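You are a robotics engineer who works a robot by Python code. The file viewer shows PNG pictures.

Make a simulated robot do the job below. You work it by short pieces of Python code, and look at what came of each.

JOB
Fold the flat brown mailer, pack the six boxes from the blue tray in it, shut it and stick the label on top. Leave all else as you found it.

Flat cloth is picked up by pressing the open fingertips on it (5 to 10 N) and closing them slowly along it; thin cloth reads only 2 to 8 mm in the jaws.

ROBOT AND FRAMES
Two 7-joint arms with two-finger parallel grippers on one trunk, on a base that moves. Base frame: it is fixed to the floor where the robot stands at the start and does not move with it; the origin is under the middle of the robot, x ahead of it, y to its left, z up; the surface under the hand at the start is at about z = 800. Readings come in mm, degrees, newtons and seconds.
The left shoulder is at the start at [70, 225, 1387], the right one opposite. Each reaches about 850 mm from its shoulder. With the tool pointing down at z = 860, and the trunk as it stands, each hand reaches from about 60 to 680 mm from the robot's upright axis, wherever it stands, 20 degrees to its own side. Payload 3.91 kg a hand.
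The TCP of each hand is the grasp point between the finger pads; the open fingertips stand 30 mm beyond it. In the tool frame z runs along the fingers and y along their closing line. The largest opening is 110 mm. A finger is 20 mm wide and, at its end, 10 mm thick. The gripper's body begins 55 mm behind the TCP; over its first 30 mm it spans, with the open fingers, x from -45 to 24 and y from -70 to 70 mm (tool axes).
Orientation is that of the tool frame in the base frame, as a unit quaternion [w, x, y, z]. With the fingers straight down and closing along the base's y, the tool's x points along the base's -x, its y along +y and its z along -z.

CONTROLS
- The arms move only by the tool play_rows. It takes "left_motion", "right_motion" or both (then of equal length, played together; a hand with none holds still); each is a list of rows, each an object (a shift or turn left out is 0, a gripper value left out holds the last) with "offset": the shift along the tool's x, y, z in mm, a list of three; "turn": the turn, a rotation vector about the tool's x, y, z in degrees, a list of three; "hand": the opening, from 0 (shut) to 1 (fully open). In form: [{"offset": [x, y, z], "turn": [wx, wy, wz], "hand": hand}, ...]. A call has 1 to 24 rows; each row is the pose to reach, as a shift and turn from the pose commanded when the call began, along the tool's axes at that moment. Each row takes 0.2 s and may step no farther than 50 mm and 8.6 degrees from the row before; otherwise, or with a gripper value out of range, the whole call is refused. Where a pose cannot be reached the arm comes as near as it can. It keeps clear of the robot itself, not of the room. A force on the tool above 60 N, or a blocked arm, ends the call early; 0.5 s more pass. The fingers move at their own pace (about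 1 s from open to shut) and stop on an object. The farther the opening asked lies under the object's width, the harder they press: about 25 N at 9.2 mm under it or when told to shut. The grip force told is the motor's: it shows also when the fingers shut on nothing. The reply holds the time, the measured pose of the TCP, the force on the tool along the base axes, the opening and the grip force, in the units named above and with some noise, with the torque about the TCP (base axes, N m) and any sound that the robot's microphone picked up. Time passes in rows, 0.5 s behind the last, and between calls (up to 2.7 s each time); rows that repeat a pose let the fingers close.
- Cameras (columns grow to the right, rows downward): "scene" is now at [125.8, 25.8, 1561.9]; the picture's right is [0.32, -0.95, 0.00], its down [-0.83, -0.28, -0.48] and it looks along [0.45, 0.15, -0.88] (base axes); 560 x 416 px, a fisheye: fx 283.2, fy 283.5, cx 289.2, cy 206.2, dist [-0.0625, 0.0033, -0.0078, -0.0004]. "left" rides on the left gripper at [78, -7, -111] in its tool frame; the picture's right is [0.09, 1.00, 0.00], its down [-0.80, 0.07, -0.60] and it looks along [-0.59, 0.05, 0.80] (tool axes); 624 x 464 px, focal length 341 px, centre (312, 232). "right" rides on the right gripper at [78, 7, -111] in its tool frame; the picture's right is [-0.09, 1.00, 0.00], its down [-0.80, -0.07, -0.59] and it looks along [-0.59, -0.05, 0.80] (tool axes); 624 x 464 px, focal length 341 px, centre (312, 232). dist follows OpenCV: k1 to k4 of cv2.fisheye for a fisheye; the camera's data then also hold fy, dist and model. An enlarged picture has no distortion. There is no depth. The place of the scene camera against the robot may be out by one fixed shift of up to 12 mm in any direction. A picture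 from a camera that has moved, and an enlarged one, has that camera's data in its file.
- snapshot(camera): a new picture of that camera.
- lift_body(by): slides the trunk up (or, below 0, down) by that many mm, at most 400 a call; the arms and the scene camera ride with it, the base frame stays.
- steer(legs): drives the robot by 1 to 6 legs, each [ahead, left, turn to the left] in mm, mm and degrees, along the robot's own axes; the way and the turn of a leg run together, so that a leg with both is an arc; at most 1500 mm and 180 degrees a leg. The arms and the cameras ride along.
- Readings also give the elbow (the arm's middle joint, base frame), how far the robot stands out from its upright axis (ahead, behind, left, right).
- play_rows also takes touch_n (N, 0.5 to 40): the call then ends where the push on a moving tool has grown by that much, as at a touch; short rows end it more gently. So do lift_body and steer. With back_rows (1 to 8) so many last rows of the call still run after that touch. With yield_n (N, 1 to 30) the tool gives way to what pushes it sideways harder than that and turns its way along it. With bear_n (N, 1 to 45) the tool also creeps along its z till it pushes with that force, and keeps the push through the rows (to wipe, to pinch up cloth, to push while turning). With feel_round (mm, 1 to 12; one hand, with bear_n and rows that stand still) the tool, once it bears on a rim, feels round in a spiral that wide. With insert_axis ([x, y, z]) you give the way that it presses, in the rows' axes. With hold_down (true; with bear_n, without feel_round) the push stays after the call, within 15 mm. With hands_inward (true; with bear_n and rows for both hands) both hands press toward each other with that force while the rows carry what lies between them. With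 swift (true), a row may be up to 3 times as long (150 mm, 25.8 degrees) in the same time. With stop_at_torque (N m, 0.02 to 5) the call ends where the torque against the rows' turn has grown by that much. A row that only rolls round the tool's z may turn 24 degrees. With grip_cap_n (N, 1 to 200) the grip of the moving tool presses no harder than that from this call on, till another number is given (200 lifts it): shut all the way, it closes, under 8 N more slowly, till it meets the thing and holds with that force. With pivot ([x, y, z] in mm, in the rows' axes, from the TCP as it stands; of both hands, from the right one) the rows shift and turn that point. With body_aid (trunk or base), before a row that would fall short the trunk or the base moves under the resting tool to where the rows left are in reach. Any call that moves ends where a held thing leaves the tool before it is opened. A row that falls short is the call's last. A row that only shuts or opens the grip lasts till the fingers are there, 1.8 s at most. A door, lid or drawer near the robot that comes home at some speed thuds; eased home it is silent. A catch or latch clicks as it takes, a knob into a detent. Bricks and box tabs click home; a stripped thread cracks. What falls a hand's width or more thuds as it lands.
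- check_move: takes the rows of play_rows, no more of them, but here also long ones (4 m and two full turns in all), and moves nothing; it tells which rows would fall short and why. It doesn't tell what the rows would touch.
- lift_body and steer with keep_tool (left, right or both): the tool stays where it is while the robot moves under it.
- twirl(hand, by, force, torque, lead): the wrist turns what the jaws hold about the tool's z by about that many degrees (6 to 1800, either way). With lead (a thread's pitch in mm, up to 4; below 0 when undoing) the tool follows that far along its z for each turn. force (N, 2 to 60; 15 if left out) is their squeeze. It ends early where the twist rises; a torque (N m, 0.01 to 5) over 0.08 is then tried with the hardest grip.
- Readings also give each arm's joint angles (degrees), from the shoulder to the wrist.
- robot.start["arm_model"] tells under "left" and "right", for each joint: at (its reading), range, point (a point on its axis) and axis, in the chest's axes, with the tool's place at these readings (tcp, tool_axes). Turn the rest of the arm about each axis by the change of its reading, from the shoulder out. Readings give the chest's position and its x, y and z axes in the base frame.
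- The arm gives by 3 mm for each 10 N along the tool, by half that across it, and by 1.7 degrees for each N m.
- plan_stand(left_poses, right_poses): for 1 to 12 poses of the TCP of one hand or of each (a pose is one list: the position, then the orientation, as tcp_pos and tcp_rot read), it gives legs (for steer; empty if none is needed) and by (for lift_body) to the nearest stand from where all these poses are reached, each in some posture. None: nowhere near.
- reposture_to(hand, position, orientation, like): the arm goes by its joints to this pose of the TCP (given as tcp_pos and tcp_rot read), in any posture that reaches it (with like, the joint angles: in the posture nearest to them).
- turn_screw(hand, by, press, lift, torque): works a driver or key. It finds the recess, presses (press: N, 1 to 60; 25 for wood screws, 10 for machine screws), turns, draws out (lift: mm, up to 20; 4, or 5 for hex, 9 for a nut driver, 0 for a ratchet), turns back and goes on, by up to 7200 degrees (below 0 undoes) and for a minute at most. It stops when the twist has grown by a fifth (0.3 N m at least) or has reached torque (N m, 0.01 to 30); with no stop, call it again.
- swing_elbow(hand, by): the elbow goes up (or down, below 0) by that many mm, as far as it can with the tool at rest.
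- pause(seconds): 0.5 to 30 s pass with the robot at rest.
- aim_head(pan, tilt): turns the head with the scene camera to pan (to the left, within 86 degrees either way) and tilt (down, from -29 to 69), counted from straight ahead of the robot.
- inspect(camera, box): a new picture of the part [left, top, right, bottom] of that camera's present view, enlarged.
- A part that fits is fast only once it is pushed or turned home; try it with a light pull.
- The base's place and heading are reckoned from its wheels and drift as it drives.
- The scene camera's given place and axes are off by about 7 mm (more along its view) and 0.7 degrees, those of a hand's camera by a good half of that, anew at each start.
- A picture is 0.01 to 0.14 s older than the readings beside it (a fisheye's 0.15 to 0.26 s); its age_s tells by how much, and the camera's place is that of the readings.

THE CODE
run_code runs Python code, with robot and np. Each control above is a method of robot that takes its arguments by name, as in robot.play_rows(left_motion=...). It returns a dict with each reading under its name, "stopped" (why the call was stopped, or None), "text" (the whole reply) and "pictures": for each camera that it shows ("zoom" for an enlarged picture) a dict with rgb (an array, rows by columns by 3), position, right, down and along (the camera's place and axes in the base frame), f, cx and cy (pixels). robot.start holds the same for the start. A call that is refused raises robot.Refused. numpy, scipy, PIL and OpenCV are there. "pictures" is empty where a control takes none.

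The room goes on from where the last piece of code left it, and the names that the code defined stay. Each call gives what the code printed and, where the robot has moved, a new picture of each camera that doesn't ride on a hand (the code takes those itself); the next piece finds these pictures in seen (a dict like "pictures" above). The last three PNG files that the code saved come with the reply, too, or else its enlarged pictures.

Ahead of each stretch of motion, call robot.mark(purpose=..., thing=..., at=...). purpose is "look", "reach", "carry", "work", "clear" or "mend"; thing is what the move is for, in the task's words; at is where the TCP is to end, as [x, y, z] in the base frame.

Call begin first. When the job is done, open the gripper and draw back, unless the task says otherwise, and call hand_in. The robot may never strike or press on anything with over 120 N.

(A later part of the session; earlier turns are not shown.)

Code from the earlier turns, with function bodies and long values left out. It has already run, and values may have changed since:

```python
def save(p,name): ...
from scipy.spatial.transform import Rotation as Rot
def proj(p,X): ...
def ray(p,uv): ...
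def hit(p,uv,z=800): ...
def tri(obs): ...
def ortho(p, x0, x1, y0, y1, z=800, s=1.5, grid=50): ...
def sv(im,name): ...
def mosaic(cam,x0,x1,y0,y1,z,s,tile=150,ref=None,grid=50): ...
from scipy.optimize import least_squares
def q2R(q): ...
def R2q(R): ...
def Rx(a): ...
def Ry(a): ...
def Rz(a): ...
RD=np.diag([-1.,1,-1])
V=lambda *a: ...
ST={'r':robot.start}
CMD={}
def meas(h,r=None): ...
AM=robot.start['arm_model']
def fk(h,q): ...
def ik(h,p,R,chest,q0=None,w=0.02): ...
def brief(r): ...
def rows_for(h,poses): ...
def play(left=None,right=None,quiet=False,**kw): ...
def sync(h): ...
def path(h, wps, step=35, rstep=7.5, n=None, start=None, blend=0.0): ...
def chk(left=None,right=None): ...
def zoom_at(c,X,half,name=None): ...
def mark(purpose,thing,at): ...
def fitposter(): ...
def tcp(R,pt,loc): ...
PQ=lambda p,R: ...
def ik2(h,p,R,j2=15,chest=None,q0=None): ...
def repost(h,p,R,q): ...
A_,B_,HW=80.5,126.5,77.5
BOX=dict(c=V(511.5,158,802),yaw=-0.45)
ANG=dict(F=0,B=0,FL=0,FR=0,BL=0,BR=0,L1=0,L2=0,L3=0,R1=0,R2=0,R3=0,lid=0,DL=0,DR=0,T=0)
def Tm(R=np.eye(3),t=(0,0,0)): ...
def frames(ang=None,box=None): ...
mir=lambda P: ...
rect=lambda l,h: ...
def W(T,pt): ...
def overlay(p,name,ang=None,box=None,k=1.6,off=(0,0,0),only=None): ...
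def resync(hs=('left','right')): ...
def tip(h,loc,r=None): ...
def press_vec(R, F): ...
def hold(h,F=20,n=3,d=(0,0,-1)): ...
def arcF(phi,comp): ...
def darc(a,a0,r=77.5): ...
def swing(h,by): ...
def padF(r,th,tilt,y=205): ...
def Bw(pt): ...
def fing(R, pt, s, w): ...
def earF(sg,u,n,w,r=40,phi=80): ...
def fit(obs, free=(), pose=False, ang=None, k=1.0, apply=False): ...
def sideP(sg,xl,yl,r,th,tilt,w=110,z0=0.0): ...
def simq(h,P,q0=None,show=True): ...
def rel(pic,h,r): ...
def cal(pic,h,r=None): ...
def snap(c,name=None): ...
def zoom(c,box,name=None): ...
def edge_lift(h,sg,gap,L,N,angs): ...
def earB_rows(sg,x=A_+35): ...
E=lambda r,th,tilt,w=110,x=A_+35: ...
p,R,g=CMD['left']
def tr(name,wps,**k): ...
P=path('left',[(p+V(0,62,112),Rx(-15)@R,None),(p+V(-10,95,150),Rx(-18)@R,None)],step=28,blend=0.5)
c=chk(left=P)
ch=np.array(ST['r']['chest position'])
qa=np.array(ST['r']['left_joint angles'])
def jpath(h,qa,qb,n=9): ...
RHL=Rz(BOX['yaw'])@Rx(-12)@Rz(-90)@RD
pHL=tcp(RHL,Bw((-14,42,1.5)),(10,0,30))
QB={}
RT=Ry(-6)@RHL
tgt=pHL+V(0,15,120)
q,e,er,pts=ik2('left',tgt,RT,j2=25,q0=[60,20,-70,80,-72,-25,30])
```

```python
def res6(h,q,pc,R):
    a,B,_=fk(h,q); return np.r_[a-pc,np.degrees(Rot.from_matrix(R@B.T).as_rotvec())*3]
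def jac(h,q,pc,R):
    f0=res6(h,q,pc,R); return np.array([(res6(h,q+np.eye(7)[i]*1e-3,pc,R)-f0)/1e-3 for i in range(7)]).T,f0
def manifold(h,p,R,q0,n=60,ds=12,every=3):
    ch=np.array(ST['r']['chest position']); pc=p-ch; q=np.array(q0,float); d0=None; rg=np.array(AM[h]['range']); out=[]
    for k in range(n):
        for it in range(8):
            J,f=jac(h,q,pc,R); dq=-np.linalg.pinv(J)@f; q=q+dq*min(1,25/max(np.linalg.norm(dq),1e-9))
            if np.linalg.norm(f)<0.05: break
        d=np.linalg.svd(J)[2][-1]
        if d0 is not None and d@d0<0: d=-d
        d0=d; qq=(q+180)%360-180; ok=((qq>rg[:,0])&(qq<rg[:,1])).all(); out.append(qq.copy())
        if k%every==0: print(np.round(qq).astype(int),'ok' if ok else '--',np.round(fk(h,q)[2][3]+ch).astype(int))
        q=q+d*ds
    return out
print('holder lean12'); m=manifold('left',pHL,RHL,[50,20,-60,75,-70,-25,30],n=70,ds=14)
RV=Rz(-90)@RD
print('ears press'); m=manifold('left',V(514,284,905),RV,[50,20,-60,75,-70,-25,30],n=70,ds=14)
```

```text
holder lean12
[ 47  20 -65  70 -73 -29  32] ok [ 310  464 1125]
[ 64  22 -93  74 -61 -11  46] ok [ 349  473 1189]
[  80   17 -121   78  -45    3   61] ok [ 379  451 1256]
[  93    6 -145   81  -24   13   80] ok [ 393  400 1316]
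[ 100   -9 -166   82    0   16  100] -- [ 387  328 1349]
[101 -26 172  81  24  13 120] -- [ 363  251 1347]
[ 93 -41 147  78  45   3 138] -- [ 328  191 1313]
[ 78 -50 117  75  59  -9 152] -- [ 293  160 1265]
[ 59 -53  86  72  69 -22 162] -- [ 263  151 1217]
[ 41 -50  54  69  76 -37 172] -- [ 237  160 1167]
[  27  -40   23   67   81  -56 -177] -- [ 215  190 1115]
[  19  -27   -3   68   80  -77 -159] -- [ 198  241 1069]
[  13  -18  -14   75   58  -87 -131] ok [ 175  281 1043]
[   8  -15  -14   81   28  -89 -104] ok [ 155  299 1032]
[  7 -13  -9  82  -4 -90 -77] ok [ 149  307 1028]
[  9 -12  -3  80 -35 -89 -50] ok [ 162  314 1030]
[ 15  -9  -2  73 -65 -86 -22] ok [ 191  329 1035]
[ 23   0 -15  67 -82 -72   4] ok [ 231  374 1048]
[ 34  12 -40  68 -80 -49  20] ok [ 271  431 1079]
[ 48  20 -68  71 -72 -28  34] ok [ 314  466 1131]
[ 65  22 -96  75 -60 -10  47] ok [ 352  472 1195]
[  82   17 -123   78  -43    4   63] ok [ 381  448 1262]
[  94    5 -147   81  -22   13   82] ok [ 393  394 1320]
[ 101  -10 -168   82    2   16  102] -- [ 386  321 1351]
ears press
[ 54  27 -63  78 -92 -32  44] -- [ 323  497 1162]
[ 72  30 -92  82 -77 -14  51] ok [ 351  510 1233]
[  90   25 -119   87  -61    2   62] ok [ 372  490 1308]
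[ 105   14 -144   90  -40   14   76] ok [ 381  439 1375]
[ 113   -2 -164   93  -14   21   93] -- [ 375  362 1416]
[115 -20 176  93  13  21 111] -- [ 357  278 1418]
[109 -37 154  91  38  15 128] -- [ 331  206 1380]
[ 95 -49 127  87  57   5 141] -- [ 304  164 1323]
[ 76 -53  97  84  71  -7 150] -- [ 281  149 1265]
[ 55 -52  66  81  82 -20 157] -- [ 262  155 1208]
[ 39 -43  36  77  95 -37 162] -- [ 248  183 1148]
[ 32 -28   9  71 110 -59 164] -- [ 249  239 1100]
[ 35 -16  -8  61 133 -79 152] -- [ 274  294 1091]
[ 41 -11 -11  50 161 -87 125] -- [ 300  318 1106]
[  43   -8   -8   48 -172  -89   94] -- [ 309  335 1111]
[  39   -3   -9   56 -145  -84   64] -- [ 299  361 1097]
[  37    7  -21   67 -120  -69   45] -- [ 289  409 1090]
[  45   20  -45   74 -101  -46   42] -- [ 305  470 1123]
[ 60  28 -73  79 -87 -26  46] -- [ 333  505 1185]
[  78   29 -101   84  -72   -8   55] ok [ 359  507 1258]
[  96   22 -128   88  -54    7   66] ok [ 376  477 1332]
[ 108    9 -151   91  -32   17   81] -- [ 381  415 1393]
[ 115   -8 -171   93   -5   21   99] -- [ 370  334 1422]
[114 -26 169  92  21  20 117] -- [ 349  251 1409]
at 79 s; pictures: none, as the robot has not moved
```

```python
ch=np.array(ST['r']['chest position']); qa=np.array(ST['r']['left_joint angles'])
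tgt=pHL+V(0,15,120)
qB,e,er,pts=ik('left',tgt,RHL,ch,[78,25,-100,88,-70,-8,55]); print(qB,e,pts[3])
PB=V(466.7,531.5,800); PU=V(-0.5,0.866,0); PVv=V(128,74,261); PVv=PVv/np.linalg.norm(PVv)
def dposter(x):
    d=x-PB; a=np.clip(d@PU,0,420); b=np.clip(d@PVv,0,300); return np.linalg.norm(d-a*PU-b*PVv)
def body_pts(h,q):
    p,R,pts=fk(h,q); p=p+ch
    return p,[(p+R@V(0,0,30),35),(p+R@V(0,0,-75),70),(p+R@V(78,0,-115),35),(pts[5]+ch,60),(pts[4]+ch,60),(pts[3]+ch,60),((pts[3]+pts[4])/2+ch,50)]
def pathcost(Q,ns=9):
    out=[]
    for a,b in zip(Q,Q[1:]):
        pa,pb=fk('left',a)[0]+ch,fk('left',b)[0]+ch
        for s in np.linspace(0,1,ns)[1:]:
            q=a+(b-a)*s; p,B=body_pts('left',q)
            out+=list((p-(pa+(pb-pa)*s))*0.15); out+=list((p-V(570,280,1000))*0.05)
            out.append(max(0,min(pa[2],pb[2])-35-p[2])*2)
            for x,rad in B:
                out+=[max(0,rad+60-dposter(x))*2,max(0,x@V(0.931,0.364,0)+rad-860)*2,max(0,905+rad-x[2])*2,max(0,130+rad-x[1])*2]
        out+=list((b-a)*0.12)
    return np.array(out)
rg=np.array(AM['left']['range']); lo_=rg[:,0]+6; hi_=rg[:,1]-6; lo_[1]=-8; lo_[3]=12
best={}
for K,init in((2,[[65,-5,60,25,75,-10,-100],[50,-3,-10,30,0,-60,-10]]),(3,[[70,-5,95,25,70,10,-110],[52,-5,15,25,55,-50,-60],[50,3,-30,35,-50,-45,20]])):
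    s=least_squares(lambda x:pathcost([qa]+list(x.reshape(K,7))+[qB],7),np.array(init,float).ravel(),bounds=(np.tile(lo_,K),np.tile(hi_,K)),max_nfev=40)
    Q=[qa]+list(s.x.reshape(K,7))+[qB]; best[K]=Q; print(K,s.cost)
    for a,b in zip(Q,Q[1:]): print(np.round(b)); jpath('left',a,b,5)
```

```text
[ 79.4  29.3 -94.7  90.8 -69.8  -3.1  58.8] 0.0007710863484960078 [ 359.4  508.  1264.4]
2 2199.719891823998
[  60.   -8.   88.   24.   78. -107.  -70.]
  tcp [ 618.  295. 1000.] z [0.01, -0.47, -0.88] wrist [ 617.  384. 1168.] elbow [ 382.  312. 1361.]
  tcp [676. 298. 990.] z [0.28, -0.62, -0.73] wrist [ 624.  417. 1129.] elbow [ 388.  324. 1312.]
  tcp [698. 286. 991.] z [0.4, -0.77, -0.49] wrist [ 622.  433. 1084.] elbow [ 386.  336. 1262.]
  tcp [681. 263. 991.] z [0.38, -0.9, -0.2] wrist [ 608.  434. 1029.] elbow [ 374.  347. 1214.]
  tcp [634. 244. 986.] z [0.3, -0.95, 0.12] wrist [577. 424. 963.] elbow [ 354.  357. 1168.]
[ 69.  -6. -65.  19. -57. -82.  -6.]
  tcp [634. 244. 986.] z [0.3, -0.95, 0.12] wrist [577. 424. 963.] elbow [ 354.  357. 1168.]
  tcp [655. 271. 966.] z [-0.11, -0.84, -0.53] wrist [ 676.  431. 1067.] elbow [ 365.  354. 1190.]
  tcp [697. 293. 977.] z [-0.16, -0.24, -0.96] wrist [ 728.  338. 1159.] elbow [ 371.  345. 1207.]
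  tcp [717. 292. 984.] z [0.06, 0.36, -0.93] wrist [ 706.  223. 1161.] elbow [ 373.  335. 1216.]
  tcp [699. 329. 974.] z [0.27, 0.73, -0.63] wrist [ 648.  190. 1093.] elbow [ 373.  328. 1219.]
[ 79.  29. -95.  91. -70.  -3.  59.]
  tcp [699. 329. 974.] z [0.27, 0.73, -0.63] wrist [ 648.  190. 1093.] elbow [ 373.  328. 1219.]
  tcp [735. 284. 992.] z [0.49, 0.46, -0.75] wrist [ 642.  198. 1133.] elbow [ 380.  373. 1228.]
  tcp [712. 237. 992.] z [0.52, 0.15, -0.84] wrist [ 613.  208. 1151.] elbow [ 381.  419. 1239.]
  tcp [630. 208. 973.] z [0.34, -0.09, -0.94] wrist [ 565.  225. 1151.] elbow [ 374.  464. 1251.]
  tcp [501. 211. 954.] z [-0.0, -0.21, -0.98] wrist [ 502.  251. 1140.] elbow [ 359.  508. 1264.]
3 1909.4947480648489
[ 83.  -8. 101.  17.  78.  -8. -86.]
  tcp [ 618.  295. 1000.] z [0.01, -0.47, -0.88] wrist [ 617.  384. 1168.] elbow [ 382.  312. 1361.]
  tcp [ 660.  320. 1005.] z [0.09, -0.41, -0.91] wrist [ 643.  398. 1177.] elbow [ 387.  323. 1340.]
  tcp [ 687.  331. 1005.] z [0.13, -0.36, -0.92] wrist [ 662.  399. 1180.] elbow [ 390.  335. 1318.]
  tcp [698. 327. 995.] z [0.13, -0.32, -0.94] wrist [ 673.  388. 1173.] elbow [ 391.  346. 1296.]
  tcp [690. 313. 972.] z [0.08, -0.28, -0.96] wrist [ 675.  367. 1153.] elbow [ 390.  356. 1274.]
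[  66.   -8.   -8.   14.   78. -105.  -38.]
  tcp [690. 313. 972.] z [0.08, -0.28, -0.96] wrist [ 675.  367. 1153.] elbow [ 390.  356. 1274.]
  tcp [694. 348. 969.] z [0.1, -0.25, -0.96] wrist [ 675.  396. 1152.] elbow [ 388.  356. 1262.]
  tcp [685. 360. 973.] z [0.05, -0.23, -0.97] wrist [ 676.  404. 1157.] elbow [ 385.  351. 1249.]
  tcp [664. 352. 974.] z [-0.07, -0.2, -0.98] wrist [ 678.  390. 1160.] elbow [ 380.  344. 1234.]
  tcp [630. 332. 969.] z [-0.24, -0.14, -0.96] wrist [ 675.  358. 1151.] elbow [ 373.  334. 1215.]
[  52.    6.  -44.   60.  -78. -108.   11.]
  tcp [630. 332. 969.] z [-0.24, -0.14, -0.96] wrist [ 675.  358. 1151.] elbow [ 373.  334. 1215.]
  tcp [669. 352. 990.] z [-0.23, 0.1, -0.97] wrist [ 713.  332. 1174.] elbow [ 368.  350. 1196.]
  tcp [ 685.  350. 1009.] z [-0.12, 0.41, -0.9] wrist [ 709.  273. 1181.] elbow [ 360.  365. 1178.]
  tcp [ 679.  337. 1019.] z [0.13, 0.65, -0.75] wrist [ 655.  214. 1161.] elbow [ 351.  381. 1160.]
  tcp [ 658.  319. 1019.] z [0.47, 0.68, -0.57] wrist [ 569.  190. 1127.] elbow [ 339.  397. 1144.]
[ 79.  29. -95.  91. -70.  -3.  59.]
  tcp [ 658.  319. 1019.] z [0.47, 0.68, -0.57] wrist [ 569.  190. 1127.] elbow [ 339.  397. 1144.]
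  tcp [ 671.  268. 1019.] z [0.59, 0.41, -0.7] wrist [ 559.  190. 1152.] elbow [ 353.  425. 1172.]
  tcp [ 648.  223. 1003.] z [0.55, 0.13, -0.82] wrist [ 543.  199. 1159.] elbow [ 362.  452. 1203.]
  tcp [589. 202. 976.] z [0.34, -0.09, -0.94] wrist [ 524.  218. 1154.] elbow [ 364.  480. 1234.]
  tcp [501. 211. 954.] z [-0.0, -0.21, -0.98] wrist [ 502.  251. 1140.] elbow [ 359.  508. 1264.]
at 79 s; pictures: none, as the robot has not moved
```

```python
RHL=Rz(BOX['yaw'])@Rx(-5)@Rz(-90)@RD
pHL=tcp(RHL,Bw((-14,45,1.5)),(10,0,30))
RT=Ry(-12)@Rx(-5)@RHL; tgt=pHL+V(-5,25,115)
qA,e,er,pts=ik('left',tgt,RT,ch,[17,5,-35,98,55,-100,-110]); print(qA,e,pts[3])
print('low',ik('left',pHL,RHL,ch,qA)[:2])
lo_[5]=-100
for K,init in((1,[[62,-8,40,16,75,-50,-70]]),(2,[[80,-8,100,17,75,-8,-90],[58,-6,0,20,70,-85,-55]])):
    s=least_squares(lambda x:pathcost([qa]+list(x.reshape(K,7))+[qA],8),np.array(init,float).ravel(),bounds=(np.tile(lo_,K),np.tile(hi_,K)),max_nfev=40)
    Q=[qa]+list(s.x.reshape(K,7))+[qA]; best[K]=Q; print(K,s.cost)
    for a,b in zip(Q,Q[1:]): print(np.round(b)); jpath('left',a,b,6)
```

```text
[  10.8    1.1  -32.2  102.9   56.1 -100.8 -114. ] 0.0008672931370012131 [ 166.7  374.  1023.7]
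low (array([  13. ,  -11.2,  -24.6,   75.6,   48.5,  -90.1, -113.1]), np.float64(0.005929603023658635))
1 2940.393779855349
[  60.   -8.   45.   47.   78.  -96. -109.]
  tcp [ 618.  295. 1000.] z [0.01, -0.47, -0.88] wrist [ 617.  384. 1168.] elbow [ 382.  312. 1361.]
  tcp [659. 376. 989.] z [0.24, -0.43, -0.87] wrist [ 613.  458. 1154.] elbow [ 388.  323. 1324.]
  tcp [686. 434. 997.] z [0.41, -0.39, -0.82] wrist [ 609.  509. 1153.] elbow [ 389.  333. 1287.]
  tcp [ 701.  455. 1012.] z [0.49, -0.42, -0.76] wrist [ 608.  535. 1156.] elbow [ 384.  341. 1250.]
  tcp [ 702.  438. 1019.] z [0.47, -0.52, -0.71] wrist [ 612.  537. 1154.] elbow [ 374.  347. 1213.]
  tcp [ 682.  392. 1009.] z [0.34, -0.65, -0.68] wrist [ 618.  516. 1139.] elbow [ 359.  351. 1178.]
[  11.    1.  -32.  103.   56. -101. -114.]
  tcp [ 682.  392. 1009.] z [0.34, -0.65, -0.68] wrist [ 618.  516. 1139.] elbow [ 359.  351. 1178.]
  tcp [665. 435. 994.] z [0.33, -0.46, -0.83] wrist [ 602.  521. 1152.] elbow [ 334.  356. 1137.]
  tcp [648. 433. 990.] z [0.31, -0.29, -0.91] wrist [ 589.  487. 1163.] elbow [ 302.  361. 1100.]
  tcp [623. 389. 983.] z [0.29, -0.17, -0.94] wrist [ 568.  422. 1162.] elbow [ 263.  365. 1067.]
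  tcp [576. 312. 967.] z [0.26, -0.14, -0.96] wrist [ 527.  338. 1148.] elbow [ 217.  369. 1042.]
  tcp [496. 220. 949.] z [0.2, -0.17, -0.96] wrist [ 458.  253. 1132.] elbow [ 167.  374. 1024.]
2 1919.2501210197074
[  62.   -8.   97.   31.   78. -100. -128.]
  tcp [ 618.  295. 1000.] z [0.01, -0.47, -0.88] wrist [ 617.  384. 1168.] elbow [ 382.  312. 1361.]
  tcp [660. 296. 986.] z [0.21, -0.6, -0.77] wrist [ 619.  410. 1133.] elbow [ 388.  321. 1324.]
  tcp [685. 294. 981.] z [0.36, -0.71, -0.61] wrist [ 616.  428. 1096.] elbow [ 388.  331. 1285.]
  tcp [691. 288. 980.] z [0.44, -0.8, -0.4] wrist [ 607.  440. 1056.] elbow [ 383.  340. 1247.]
  tcp [679. 280. 981.] z [0.46, -0.87, -0.17] wrist [ 592.  446. 1013.] elbow [ 373.  348. 1210.]
  tcp [652. 276. 981.] z [0.44, -0.9, 0.08] wrist [569. 446. 966.] elbow [ 358.  357. 1175.]
[  69.   -8.   -3.   42.   78. -100. -121.]
  tcp [652. 276. 981.] z [0.44, -0.9, 0.08] wrist [569. 446. 966.] elbow [ 358.  357. 1175.]
  tcp [665. 303. 993.] z [0.33, -0.92, -0.19] wrist [ 601.  479. 1030.] elbow [ 364.  356. 1188.]
  tcp [ 682.  327. 1019.] z [0.26, -0.85, -0.46] wrist [ 632.  488. 1106.] elbow [ 369.  353. 1200.]
  tcp [ 700.  340. 1056.] z [0.23, -0.69, -0.69] wrist [ 657.  472. 1186.] elbow [ 373.  349. 1211.]
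  tcp [ 717.  340. 1100.] z [0.24, -0.47, -0.85] wrist [ 671.  430. 1261.] elbow [ 376.  343. 1221.]
  tcp [ 729.  325. 1144.] z [0.3, -0.22, -0.93] wrist [ 672.  367. 1320.] elbow [ 378.  336. 1229.]
[  11.    1.  -32.  103.   56. -101. -114.]
  tcp [ 729.  325. 1144.] z [0.3, -0.22, -0.93] wrist [ 672.  367. 1320.] elbow [ 378.  336. 1229.]
  tcp [ 710.  328. 1094.] z [0.3, -0.16, -0.94] wrist [ 653.  358. 1273.] elbow [ 355.  343. 1172.]
  tcp [ 678.  317. 1047.] z [0.29, -0.11, -0.95] wrist [ 623.  338. 1228.] elbow [ 321.  351. 1121.]
  tcp [ 632.  292. 1005.] z [0.27, -0.1, -0.96] wrist [ 579.  311. 1187.] elbow [ 277.  359. 1078.]
  tcp [571. 259. 971.] z [0.25, -0.12, -0.96] wrist [ 524.  282. 1154.] elbow [ 225.  366. 1045.]
  tcp [496. 220. 949.] z [0.2, -0.17, -0.96] wrist [ 458.  253. 1132.] elbow [ 167.  374. 1024.]
at 79 s; pictures: none, as the robot has not moved
```

```python
Q=best[1]; C=np.array(ST['r']['chest axes']).T
p_,R_,_=fk('left',Q[1]); p_=C@p_+ch; R_=Rot.from_matrix(C@R_).as_matrix()
print(min(dposter(x)-rad for a,b in zip(Q,Q[1:]) for s in np.linspace(0,1,12) for x,rad in body_pts('left',a+(b-a)*s)[1]))
mark('mend','left arm posture, on the way to the base of the mailer',tgt)
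try:
    r=repost('left',p_,R_,Q[1])
    r=repost('left',tgt,RT,qA)
except robot.Refused as ex: print('refused',ex)
```

```text
57.1949894139735
t=82.0 stopped=None
 l p=[ 680.4  392.9 1008.8] dp=[-0.6 -1.   0.4] dR=[-0.3  0.   0. ] F=[-0.6, -0.6, -0.7] T=[0.01, 0.03, 0.01] w=50.4 g=0.0 q=[57, -9, 42, 52, 74, -99, -104] el=[351, 343, 1166]
 r p=[553.7 112.5 834.1] dp=[-0.3 -1.9  9. ] dR=[ 0.5 -0.   0.2] F=[-1.4, -2.7, 29.7] T=[-0.02, 0.25, -0.13] w=49.5 g=0.1 q=[42, 14, -45, 56, -72, -33, 12] el=[302, -121, 1106]
t=84.8 stopped=None
 l p=[496.7 219.8 949.1] dp=[ 0.4 -0.4  0.3] dR=[0.1 0.1 0.1] F=[0.0, 1.0, -0.1] T=[0.02, 0.0, -0.03] w=50.4 g=0.1 q=[10, 1, -32, 104, 52, -100, -111] el=[161, 376, 1020]
 r p=[553.7 112.4 834.1] dp=[-0.3 -2.   9. ] dR=[ 0.6 -0.1  0.1] F=[-1.2, -2.7, 29.6] T=[-0.04, 0.23, -0.08] w=49.5 g=0.0 q=[42, 13, -45, 56, -72, -33, 12] el=[304, -122, 1107]
at 85 s; pictures: scene
```

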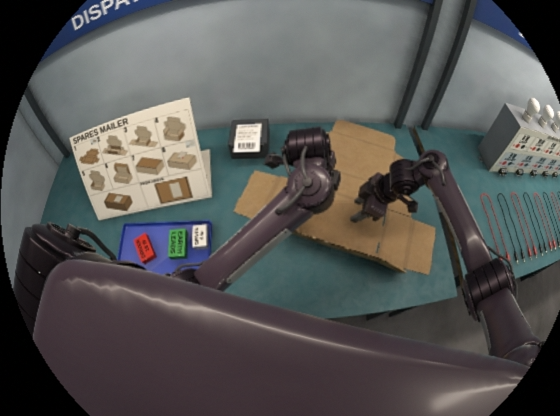

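```python
ANG.update(FL=89,BL=92); BOX['c']=V(514.6,157.5,801.5)
def earF(sg,u,n,w,r=40,phi=80,lean=0):
    a=np.radians(phi); pt=Bw((-A_-r*np.cos(a)+n*np.sin(a),sg*(124+u),r*np.sin(a)+n*np.cos(a)))
    R=Rz(BOX['yaw'])@Ry(-(90-phi))@Rx(-sg*lean)@Rz(-90*sg)@RD
    return fing(R,pt,sg,w)
resync(); p,R,g=CMD['right']; CMD['right'][2]=0.45; CMD['left'][2]=0.45
e=lambda u,n,w,r=40: earF(-1,u,n,w,r,lean=12)
PR=path('right',[(p+V(0,-15,40),None,None),(p+V(-25,-45,100),None,None),e(40,-20,80,r=112),e(54,-48,80,r=100),e(54,-45,80,r=70)],step=36,blend=0.7)
PL=path('left',[(pHL+V(0,3,40),RHL,0.45),(pHL+V(0,0,4),RHL,0.45)],n=len(PR))
wayR=[e(54,-36,80,r=45),e(53,-16,80),e(51,2,80),e(46,20,80),e(33,38,80),e(13,50,80),e(-11,50,78),e(-29,40,64),e(-40,28,48),e(-45,17,32),e(-47,10,19),e(-47,7,13),e(-47,7,13)]
print(len(PR),len(wayR)); chk(left=PL,right=PR)
q=simq('right',PR); simq('right',wayR,q); simq('left',PL[-1:])
```

```text
11 13
every row is in reach
1 [553. 100. 866.] [ 43.  15. -43.  60. -78. -34.  17.] 0.0 [ 304. -137. 1114.]
2 [545.  87. 895.] [ 45.  20. -45.  68. -82. -30.  25.] 0.0 [ 305. -160. 1124.]
3 [532.  72. 922.] [ 49.  27. -54.  77. -82. -22.  33.] 0.0 [ 308. -195. 1148.]
4 [508.  59. 933.] [ 49.  33. -55.  87. -82. -21.  39.] 0.0 [ 295. -222. 1154.]
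5 [477.  45. 933.] [ 45.  39. -55.  97. -81. -23.  42.] 0.0 [ 274. -246. 1152.]
6 [446.  32. 932.] [ 41.  44. -55. 106. -80. -25.  45.] 0.0 [ 251. -268. 1153.]
7 [414.  19. 932.] [ 37.  49. -55. 115. -78. -28.  48.] 0.0 [ 229. -288. 1159.]
8 [383.   6. 931.] [ 34.  55. -55. 122. -76. -31.  49.] 0.0 [ 206. -307. 1168.]
9 [352.  -8. 928.] [ 29.  60. -55. 129. -71. -34.  49.] 0.0 [ 182. -325. 1181.]
10 [330. -19. 913.] [ 25.  65. -57. 131. -63. -36.  44.] 0.0 [ 161. -338. 1194.]
11 [330. -23. 885.] [ 22.  65. -59. 127. -56. -37.  37.] 0.0 [ 154. -338. 1190.]
1 [343. -23. 862.] [ 21.  63. -60. 122. -53. -37.  32.] 0.0 [ 157. -331. 1178.]
2 [363. -23. 860.] [ 23.  60. -59. 118. -55. -36.  32.] 0.0 [ 167. -324. 1171.]
3 [381. -21. 863.] [ 26.  58. -59. 116. -58. -35.  33.] 0.0 [ 177. -318. 1166.]
4 [399. -17. 866.] [ 28.  55. -58. 113. -61. -34.  33.] 0.0 [ 188. -309. 1160.]
5 [417.  -4. 869.] [ 31.  51. -58. 110. -64. -35.  34.] 0.0 [ 204. -296. 1151.]
6 [429.  16. 872.] [ 33.  47. -59. 107. -66. -36.  36.] 0.0 [ 220. -280. 1141.]
7 [431.  40. 872.] [ 34.  43. -60. 106. -68. -38.  38.] 0.0 [ 231. -263. 1131.]
8 [428.  58. 871.] [ 35.  40. -61. 105. -68. -40.  40.] 0.0 [ 238. -252. 1125.]
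9 [424.  69. 870.] [ 35.  38. -61. 105. -69. -41.  41.] 0.0 [ 240. -245. 1120.]
10 [421.  74. 870.] [ 35.  38. -62. 105. -69. -42.  42.] 0.0 [ 241. -242. 1119.]
11 [421.  76. 870.] [ 35.  37. -62. 105. -69. -42.  42.] 0.0 [ 242. -240. 1118.]
12 [421.  76. 870.] [ 35.  37. -62. 105. -69. -42.  42.] 0.0 [ 242. -240. 1118.]
13 [421.  76. 870.] [ 35.  37. -62. 105. -69. -42.  42.] 0.0 [ 242. -240. 1118.]
1 [501. 195. 838.] [  13.  -11.  -25.   76.   45.  -91. -110.] 0.0 [ 175.  314. 1036.]
at 85 s; pictures: scene
```

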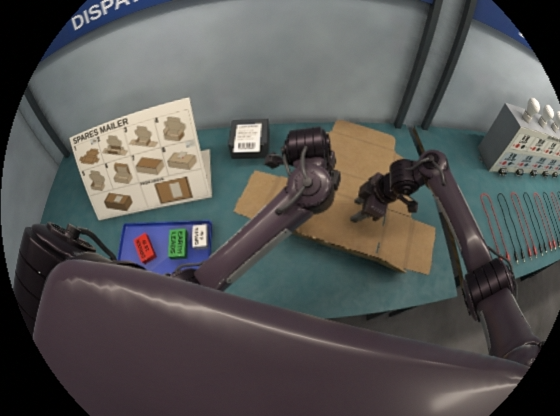

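```python
PR=path('right',[(p+V(0,-15,45),None,None),(p+V(-25,-45,108),None,None),e(40,-20,80,r=120),e(54,-48,80,r=104),e(54,-45,80,r=72)],step=36,blend=0.7)
PL=path('left',[(pHL+V(0,3,40),RHL,0.45),(pHL+V(0,0,4),RHL,0.45)],n=len(PR))
mark('reach','front right ear of the mailer',PR[-1][0])
r=play(left=PL,right=PR)
resync()
mark('work','hold the mailer down',pHL)
r=hold('left',28,n=5)
print('holder',tip('left',(10,0,30)))
R5=snap('right'); overlay(R5,'a.png'); L5=snap('left'); overlay(L5,'b.png')
```

```text
t=88.8 stopped=None
 l p=[502.3 196.7 836.4] dp=[ 1.   1.5 -1.4] dR=[0.1 0.  0. ] F=[0.6, 0.7, 0.4] T=[-0.02, 0.01, -0.03] w=50.4 g=0.0 q=[10, -8, -22, 81, 21, -91, -89] el=[161, 329, 1028]
 r p=[328.7 -22.5 874.2] dp=[ -0.6   0.7 -12.3] dR=[0.3 0.1 0.4] F=[0.6, -0.1, 0.3] T=[0.01, 0.01, 0.01] w=79.3 g=0.0 q=[30, 68, -72, 127, -49, -36, 36] el=[167, -340, 1211]
  > left joints allow a turn about the tool's z of: [180.0, 0.0]
  > right joints allow a turn about the tool's z of: [140.0, -210.0]
t=90.0 stopped=None
 l p=[501.6 195.4 833.1] dp=[-0.7 -1.3 -3.3] dR=[ 0.5 -0.1  0. ] F=[-7.1, 4.7, 29.2] T=[0.35, 0.25, 0.02] w=50.4 g=0.1 q=[10, -8, -21, 80, 12, -91, -81] el=[164, 332, 1028]
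 r p=[328.1 -22.  873.1] dp=[-0.6  0.5 -1.1] dR=[0.4 0.  0.4] F=[0.2, 0.6, -0.3] T=[-0.02, 0.0, 0.02] w=79.3 g=0.0 q=[30, 67, -72, 126, -49, -36, 36] el=[168, -339, 1206]
  > left_mean force: [-2.81, 2.7, 18.42]
  > right_mean force: [0.05, 0.05, 0.14]
  > left joints allow a turn about the tool's z of: [250.0, 0.0]
holder [501.8 203.  802.4]
at 90 s; pictures: scene, a.png, b.png
```

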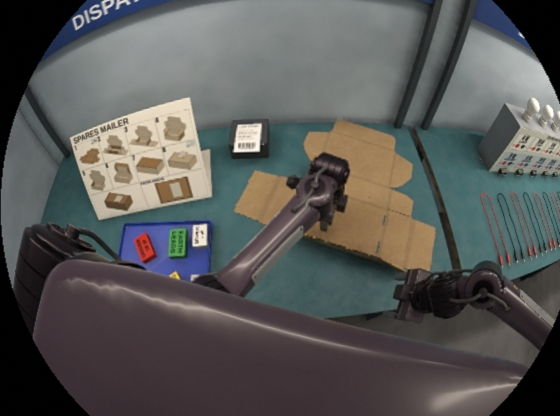

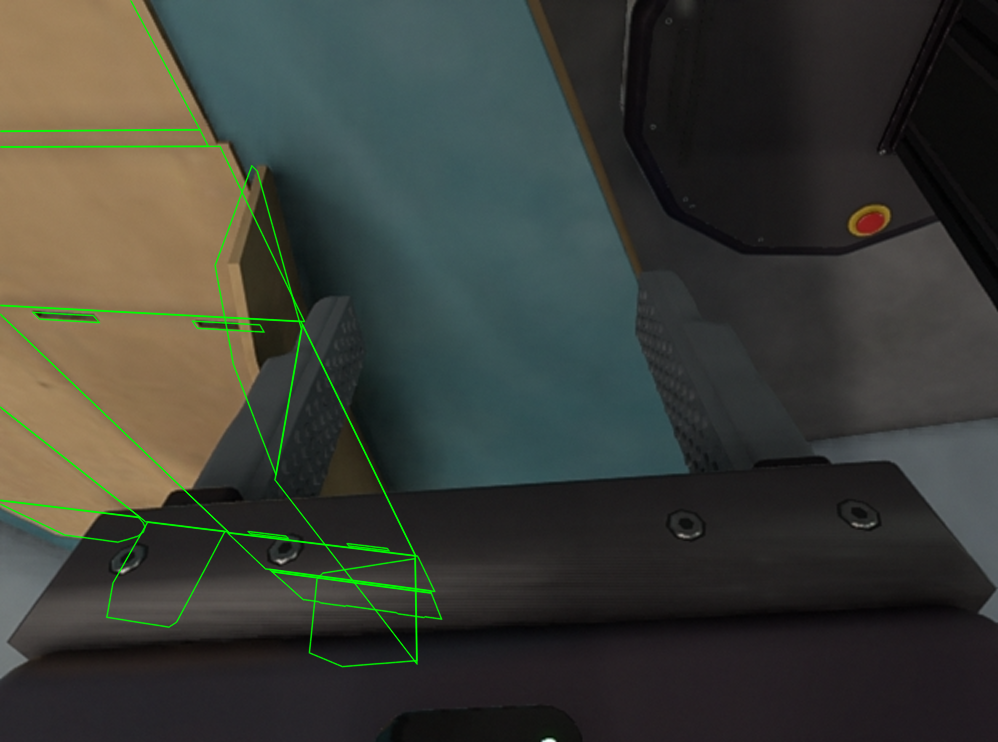

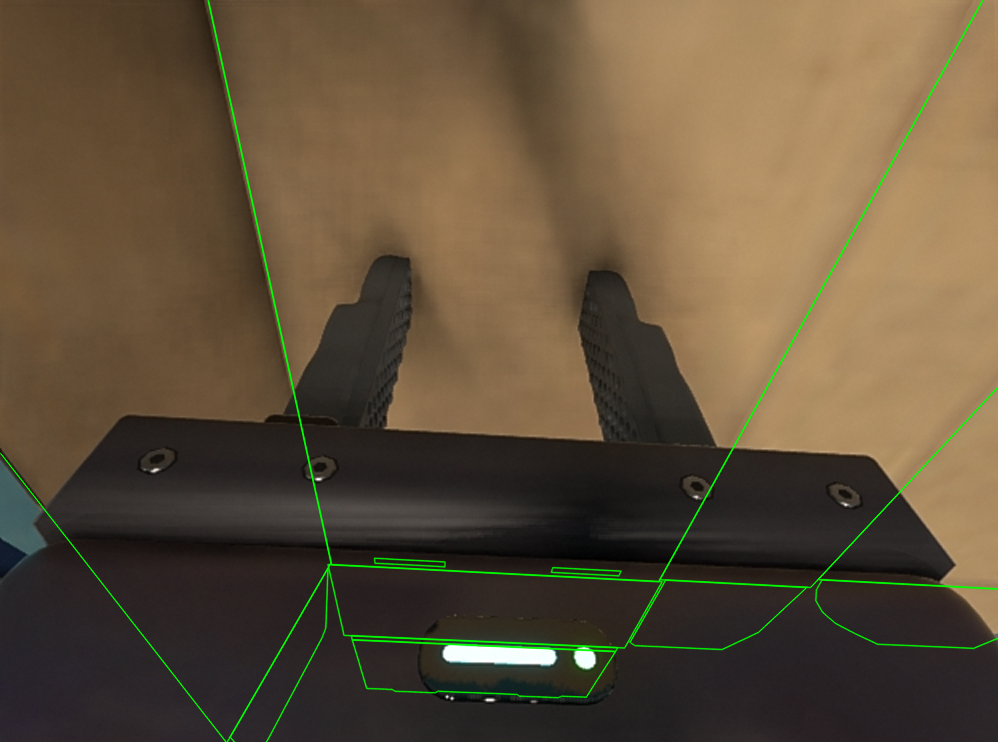

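```python
resync(('right',)); CMD['right'][2]=80/110
wayR=[e(54,-36,80,r=45),e(53,-16,80),e(51,2,80),e(46,20,80),e(33,38,80),e(13,50,80),e(-11,50,78),e(-29,40,64),e(-40,27,48),e(-45,16,32),e(-47,8,19),e(-47,5,13.5),e(-47,5,13.5),e(-47,5,13.5)]
c=chk(right=wayR)
mark('work','front right ear of the mailer',wayR[-1][0])
r=play(right=wayR)
R5=snap('right','a.png')
```

```text
every row is in reach
t=94.6 stopped=None
 l p=[501.7 195.3 833.1] dp=[-1.   1.   8.8] dR=[ 0.5 -0.1  0. ] F=[-6.1, 4.4, 26.5] T=[0.27, 0.26, 0.04] w=50.4 g=0.0 q=[10, -8, -21, 80, 12, -91, -81] el=[162, 329, 1029]
 r p=[418.6  76.2 869.7] dp=[-0.2  0.1  0.2] dR=[-0.1 -0.1  0.2] F=[-1.4, -0.3, 0.6] T=[0.0, -0.03, -0.02] w=13.7 g=1.2 q=[42, 40, -71, 106, -65, -39, 46] el=[263, -248, 1142]
  > left_mean force: [-6.56, 3.85, 27.11]
  > right_mean force: [0.88, 0.45, -0.59]
  > right joints allow a turn about the tool's z of: [150.0, -250.0]
at 95 s; pictures: scene, a.png
```

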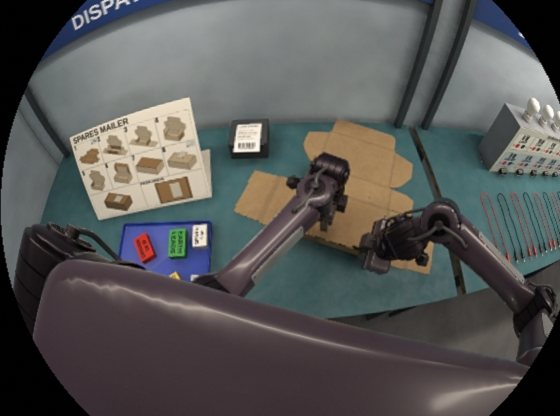

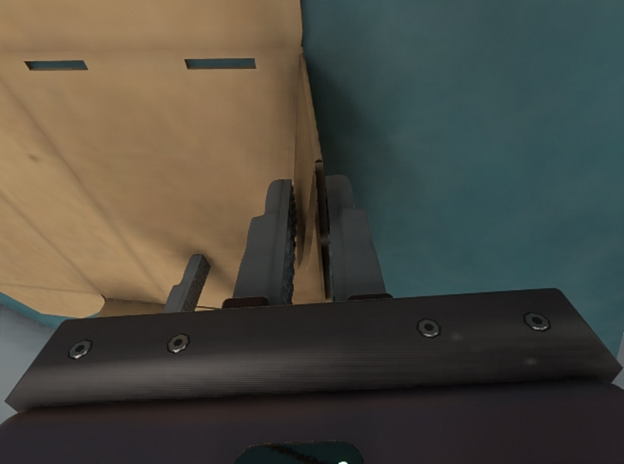

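```python
resync(('right',)); p,R,g=CMD['right']
up=-R[:,2]
hi=sideP(-1,A_+35,124,88,0,10,w=108,z0=60); lo=sideP(-1,A_+35,124,84,0,3,w=108,z0=6)
P=[(p+V(1,0,0),R,0.35),(p+up*14+V(3,-2,0),R,0.55),(p+up*36+V(8,-6,0),R,0.75)]
P+=path('right',[(p+up*64+V(20,-14,0),R,0.9),(hi[0]+V(-35,-5,35),Rz(12)@Rx(16)@RD,0.98),hi,lo],start=P[-1],step=30,blend=0.7)
print(len(P)); c=chk(right=P); q=simq('right',P)
pre,push,back=earB_rows(-1); simq('right',push,q)
```

```text
19
every row is in reach
1 [420.  76. 870.] [ 42.  40. -71. 105. -65. -38.  46.] 0.0 [ 258. -247. 1140.]
2 [419.  71. 883.] [ 43.  41. -70. 108. -68. -37.  48.] 0.0 [ 259. -252. 1146.]
3 [420.  63. 904.] [ 45.  42. -68. 110. -72. -36.  51.] 0.0 [ 260. -259. 1155.]
4 [429.  51. 926.] [ 47.  44. -67. 112. -75. -33.  53.] 0.0 [ 262. -266. 1166.]
5 [442.  44. 932.] [ 48.  43. -65. 109. -78. -30.  59.] 0.0 [ 268. -263. 1169.]
6 [457.  38. 932.] [ 49.  42. -64. 105. -79. -28.  64.] 0.0 [ 274. -258. 1169.]
7 [472.  32. 932.] [ 50.  41. -63. 101. -81. -27.  69.] 0.0 [ 280. -252. 1170.]
8 [487.  26. 933.] [ 51.  39. -62.  96. -82. -25.  73.] 0.0 [ 286. -247. 1172.]
9 [502.  21. 933.] [ 54.  38. -63.  92. -82. -22.  78.] 0.0 [ 295. -243. 1179.]
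10 [517.  15. 934.] [ 56.  37. -64.  87. -82. -19.  83.] 0.0 [ 303. -238. 1185.]
11 [532.   9. 934.] [ 59.  36. -66.  82. -82. -16.  87.] 0.0 [ 311. -232. 1192.]
12 [547.   3. 934.] [ 61.  34. -67.  76. -82. -14.  91.] 0.0 [ 319. -225. 1198.]
13 [562.  -2. 935.] [ 63.  33. -68.  70. -82. -11.  94.] 0.0 [ 328. -217. 1204.]
14 [577.  -8. 935.] [ 65.  31. -69.  63. -82.  -8.  98.] 0.0 [ 336. -207. 1211.]
15 [593. -12. 932.] [ 67.  27. -70.  55. -82.  -6. 100.] 0.0 [ 345. -192. 1214.]
16 [610. -11. 917.] [ 67.  24. -72.  49. -79.  -9. 104.] 0.0 [ 353. -173. 1214.]
17 [624.  -8. 897.] [ 67.  19. -73.  42. -76. -11. 108.] 0.0 [ 360. -150. 1210.]
18 [627.  -4. 870.] [ 67.  14. -76.  33. -73. -12. 105.] 0.0 [ 365. -122. 1206.]
19 [627.  -0. 840.] [ 66.   6. -80.  22. -70. -12. 102.] 0.0 [ 367.  -84. 1200.]
1 [627.   3. 841.] [ 65.  10. -77.  25. -69.  -8. 100.] 0.0 [ 364. -101. 1196.]
2 [627.   7. 842.] [ 65.   9. -77.  24. -69.  -9. 100.] 0.0 [ 364.  -98. 1196.]
3 [627.   7. 849.] [ 65.  11. -76.  27. -70.  -8. 101.] 0.0 [ 363. -110. 1197.]
4 [627.   7. 860.] [ 65.  14. -74.  31. -71.  -7. 101.] 0.0 [ 361. -125. 1197.]
5 [627.   8. 873.] [ 65.  17. -72.  35. -72.  -5. 102.] 0.0 [ 358. -138. 1198.]
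6 [627.  14. 887.] [ 65.  18. -70.  37. -73.  -4. 102.] 0.0 [ 356. -146. 1199.]
7 [628.  21. 896.] [ 65.  19. -68.  39. -73.  -3. 103.] 0.0 [ 356. -150. 1200.]
8 [628.  32. 902.] [ 65.  18. -68.  40. -74.  -4. 104.] 0.0 [ 357. -147. 1201.]
9 [628.  45. 903.] [ 65.  17. -68.  40. -73.  -4. 105.] 0.0 [ 359. -140. 1201.]
10 [628.  58. 899.] [ 65.  15. -69.  38. -73.  -5. 106.] 0.0 [ 361. -130. 1200.]
11 [628.  72. 891.] [ 66.  12. -70.  35. -72.  -6. 106.] 0.0 [ 364. -113. 1200.]
12 [629.  86. 879.] [ 66.   7. -72.  30. -70.  -7. 106.] 0.0 [ 367.  -90. 1201.]
13 [629.  98. 866.] [ 67.   1. -75.  22. -69.  -7. 104.] 0.0 [ 369.  -58. 1204.]
14 [629. 105. 854.] [ 69.  -7. -93.  11. -66.   8. 110.] 0.0 [ 366.  -11. 1213.]
15 [629. 107. 847.] [  70.  -10. -112.   11.  -62.   22.  121.] 0.0 [ 362.    2. 1211.]
16 [629. 107. 847.] [  70.  -10. -112.   11.  -62.   22.  121.] 0.0 [ 362.    2. 1211.]
at 95 s; pictures: scene
```

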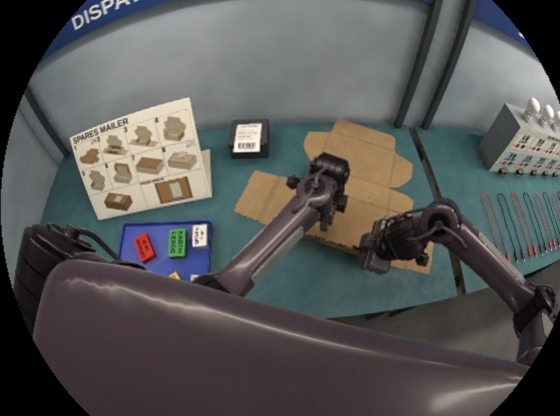

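```python
def sideP(sg,xl,yl,r,th,tilt,w=108,z0=0.0,pitch=0):
    a=np.radians(th); pt=Bw((xl,sg*(yl+r*np.cos(a)),z0+r*np.sin(a)))
    R=Rz(BOX['yaw'])@Rx(-sg*tilt)@Ry(-pitch)@RD
    pt=pt+R@V(-10,0,0)*0+V(0,0,10*np.sin(np.radians(abs(pitch))))
    return fing(R,pt,sg,w)
hi=sideP(-1,A_+31,124,88,0,10,z0=60,pitch=8); lo=sideP(-1,A_+31,124,83,0,3,z0=6,pitch=3)
P=[(p+V(1,0,0),R,0.35),(p+up*14+V(3,-2,0),R,0.55),(p+up*36+V(8,-6,0),R,0.75)]
P+=path('right',[(p+up*64+V(20,-14,0),R,0.9),(hi[0]+V(-35,-5,35),Rz(12)@Rx(16)@Ry(-10)@RD,0.98),hi,lo],start=P[-1],step=30,blend=0.7)
c=chk(right=P)
if 'every row' in c['text']:
    mark('reach','back right ear of the mailer',lo[0])
    r=play(right=P)
    R5=snap('right'); overlay(R5,'a.png',ang=dict(FR=90)); Rb=zoom('right',[100,80,330,250],'b.png')
    print('pad',tip('right',(0,-r['right_gripper_width']/2,30)))
```

```text
every row is in reach
t=98.9 stopped=None
 l p=[501.8 195.4 833.1] dp=[-0.9  1.1  8.8] dR=[ 0.3 -0.   0. ] F=[-6.0, 3.6, 26.8] T=[0.32, 0.29, -0.03] w=50.4 g=0.1 q=[10, -8, -21, 81, 12, -91, -81] el=[162, 330, 1028]
 r p=[619.7   4.8 840.4] dp=[-1.8  4.  -0.4] dR=[ 0.1 -0.1  0.1] F=[-0.2, 0.4, 0.0] T=[0.02, 0.0, 0.0] w=108.5 g=0.1 q=[61, 16, -72, 41, -70, -23, 106] el=[356, -134, 1180]
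  > right joints allow a turn about the tool's z of: [210.0, -320.0]
pad [620.4 -47.8 807.5]
at 99 s; pictures: scene, a.png, b.png
```

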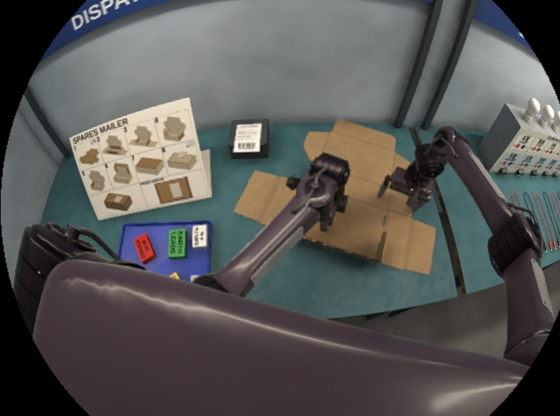

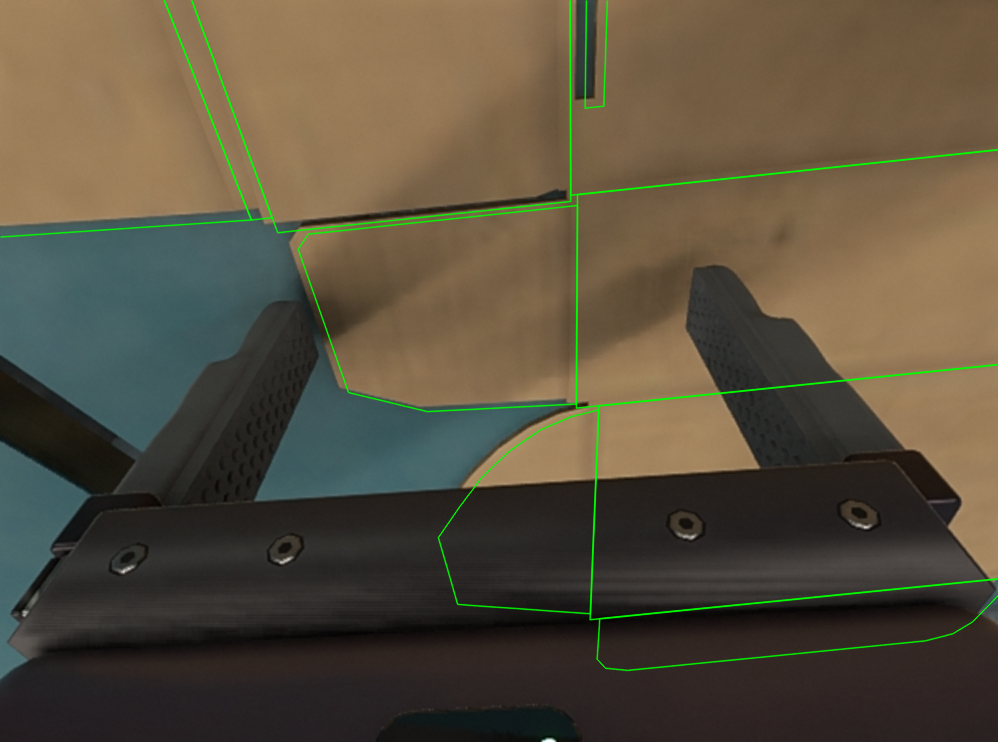

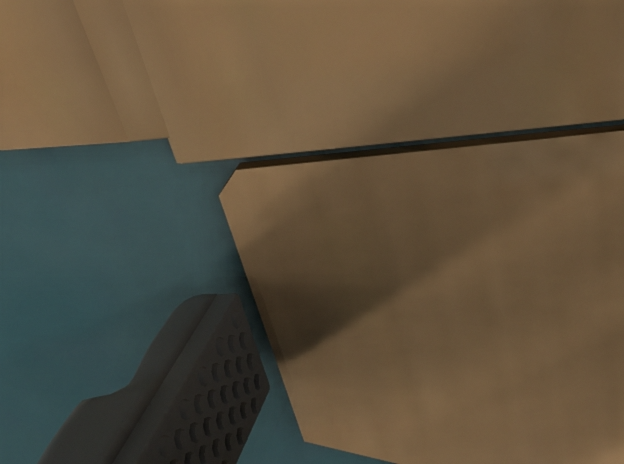

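```python
a,b=fit([(Rb,'BR',(76.5,7,1.5),(219,196)),(Rb,'BR',(72.5,3,1.5),(237,169)),(Rb,'BR',(76.5,59.5,1.5),(304,441)),(Rb,'R1',(78.5,82.2,1.5),(177,163)),(R5,'base',(59.5,-118.5,1.5),(371.5,61.5)),(R5,'B',(HW,-124.7,1.5),(354,252.5))],pose=True)
ey=hit(Rb,(252,290),803)[1]; t=tip('right',(0,-54.25,30)); print('edge y',ey,'pad',t)
BOXL=dict(BOX); BOXR=b; BOX=dict(BOXR)
def edge_lift(h,sg,gap,L,N,angs):
    resync((h,)); p,R,g=CMD[h]; inw=-sg*(Rz(BOX['yaw'])@V(0,1,0))
    r=play(**{h:[(p+inw*(gap+s)+V(0,0,dz),R,None) for s,dz in((-3.5,-1),(-3.5,-4),(-2.5,-4),(-1,-4),(0.5,-4),(0.5,-4))]},bear_n=2.5,quiet=True)
    t0=tip(h,(0,sg*r[h+'_gripper_width']/2,30)); print('at edge',t0,r[h+'_contact_force'],r['stopped'])
    CMD[h][0]=p=meas(h)[0]
    P=[]
    for i,a in enumerate(angs):
        dx,dz=darc(a,0,L); P.append((p+inw*(dx+1.5)+V(0,0,dz),R,None))
    r=play(**{h:P},bear_n=N,insert_axis=[float(x) for x in R.T@inw])
    t=tip(h,(0,sg*r[h+'_gripper_width']/2,30)); d=t-t0; print('pad',t,'in',d@inw,'up',d[2],'expected in',L-np.sqrt(L*L-d[2]**2))
    return r
mark('work','back right ear of the mailer',meas('right')[0]+V(0,12,33))
r=edge_lift('right',-1,ey-t[1],76.5,7,(0,0,0,1.5,4,8,13,19,25,31))
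R5=snap('right','a.png'); Rb=zoom('right',[100,60,380,270],'b.png')
```

```text
{} [513.4 156.6 801.5] yaw -1.61 res mm [-0.9 -0.3 -1.  -0.2 -0.4  0.5  0.2  0.4  1.  -0.2  1.1  0.8]
edge y -46.80889791408744 pad [620.4 -47.8 807.5]
at edge [620.2 -49.6 800.4] [-0.3, -3.0, 2.5] None
t=102.7 stopped=None
 l p=[501.8 195.3 833.1] dp=[-0.9  1.   8.8] dR=[ 0.3 -0.   0. ] F=[-7.1, 2.9, 27.3] T=[0.31, 0.27, 0.03] w=50.4 g=0.0 q=[10, -8, -21, 81, 12, -91, -81] el=[164, 332, 1029]
 r p=[620.8  29.3 872.4] dp=[ 0.8 13.3  0.1] dR=[0.  0.2 0.4] F=[-0.6, 0.5, 0.0] T=[-0.03, -0.02, -0.03] w=108.6 g=0.1 q=[63, 14, -70, 44, -74, -25, 111] el=[362, -125, 1188]
  > right joints allow a turn about the tool's z of: [210.0, -330.0]
pad [621.6 -23.4 839.6] in 26.27322410454589 up 39.20570281592575 expected in 10.810100725383123
at 103 s; pictures: scene, a.png, b.png
```

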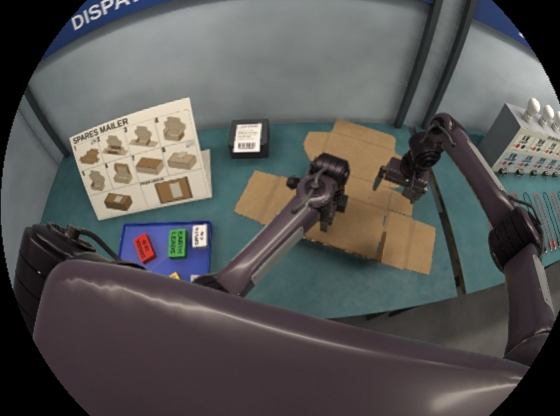

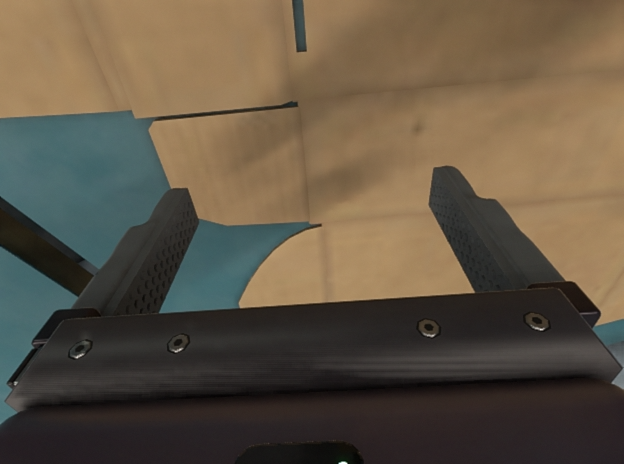

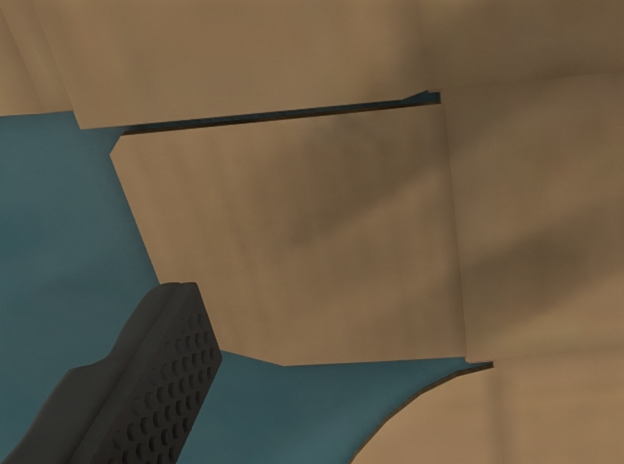

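```python
a,b=fit([(Rb,'BR',(76.5,7,1.5),(110,154)),(Rb,'BR',(72.5,3,1.5),(121,135)),(Rb,'BR',(52,71.8,1.5),(285,366)),(Rb,'R1',(78.5,82.2,1.5),(80,129)),(Rb,'BR',(0,3,1.5),(441,103)),(Rb,'B',(HW,-124.7,1.5),(467,362))],pose=True,free=('BR',))
resync(('right',))
P=path('right',[sideP(-1,A_+31,124,82,0,3,z0=16,pitch=1),sideP(-1,A_+31,124,79.5,0,3,z0=2,pitch=1)],step=20,blend=0.3)
mark('mend','back right ear of the mailer',P[-1][0])
r=play(right=P,quiet=True); print(tip('right',(0,-54.3,30)),r['right_contact_force'])
resync(('right',)); p,R,g=CMD['right']
r=play(right=[(p,R,None)]*2,bear_n=2,quiet=True); t=tip('right',(0,-54.3,30)); print(t,r['right_contact_force'])
Rb=zoom('right',[120,130,260,250],'b.png')
```

```text
{'BR': np.float64(0.2)} [513.7 156.4 801.5] yaw -1.24 res mm [-0.3 -0.3 -0.4 -0.2 -0.6 -0.1  0.8  0.7  0.1 -0.3  0.4  0.3]
[619.8 -50.3 802.5] [-0.5, -0.4, 0.0]
[619.5 -49.5 800.4] [-0.5, -0.3, -0.6]
at 105 s; pictures: scene, b.png
```

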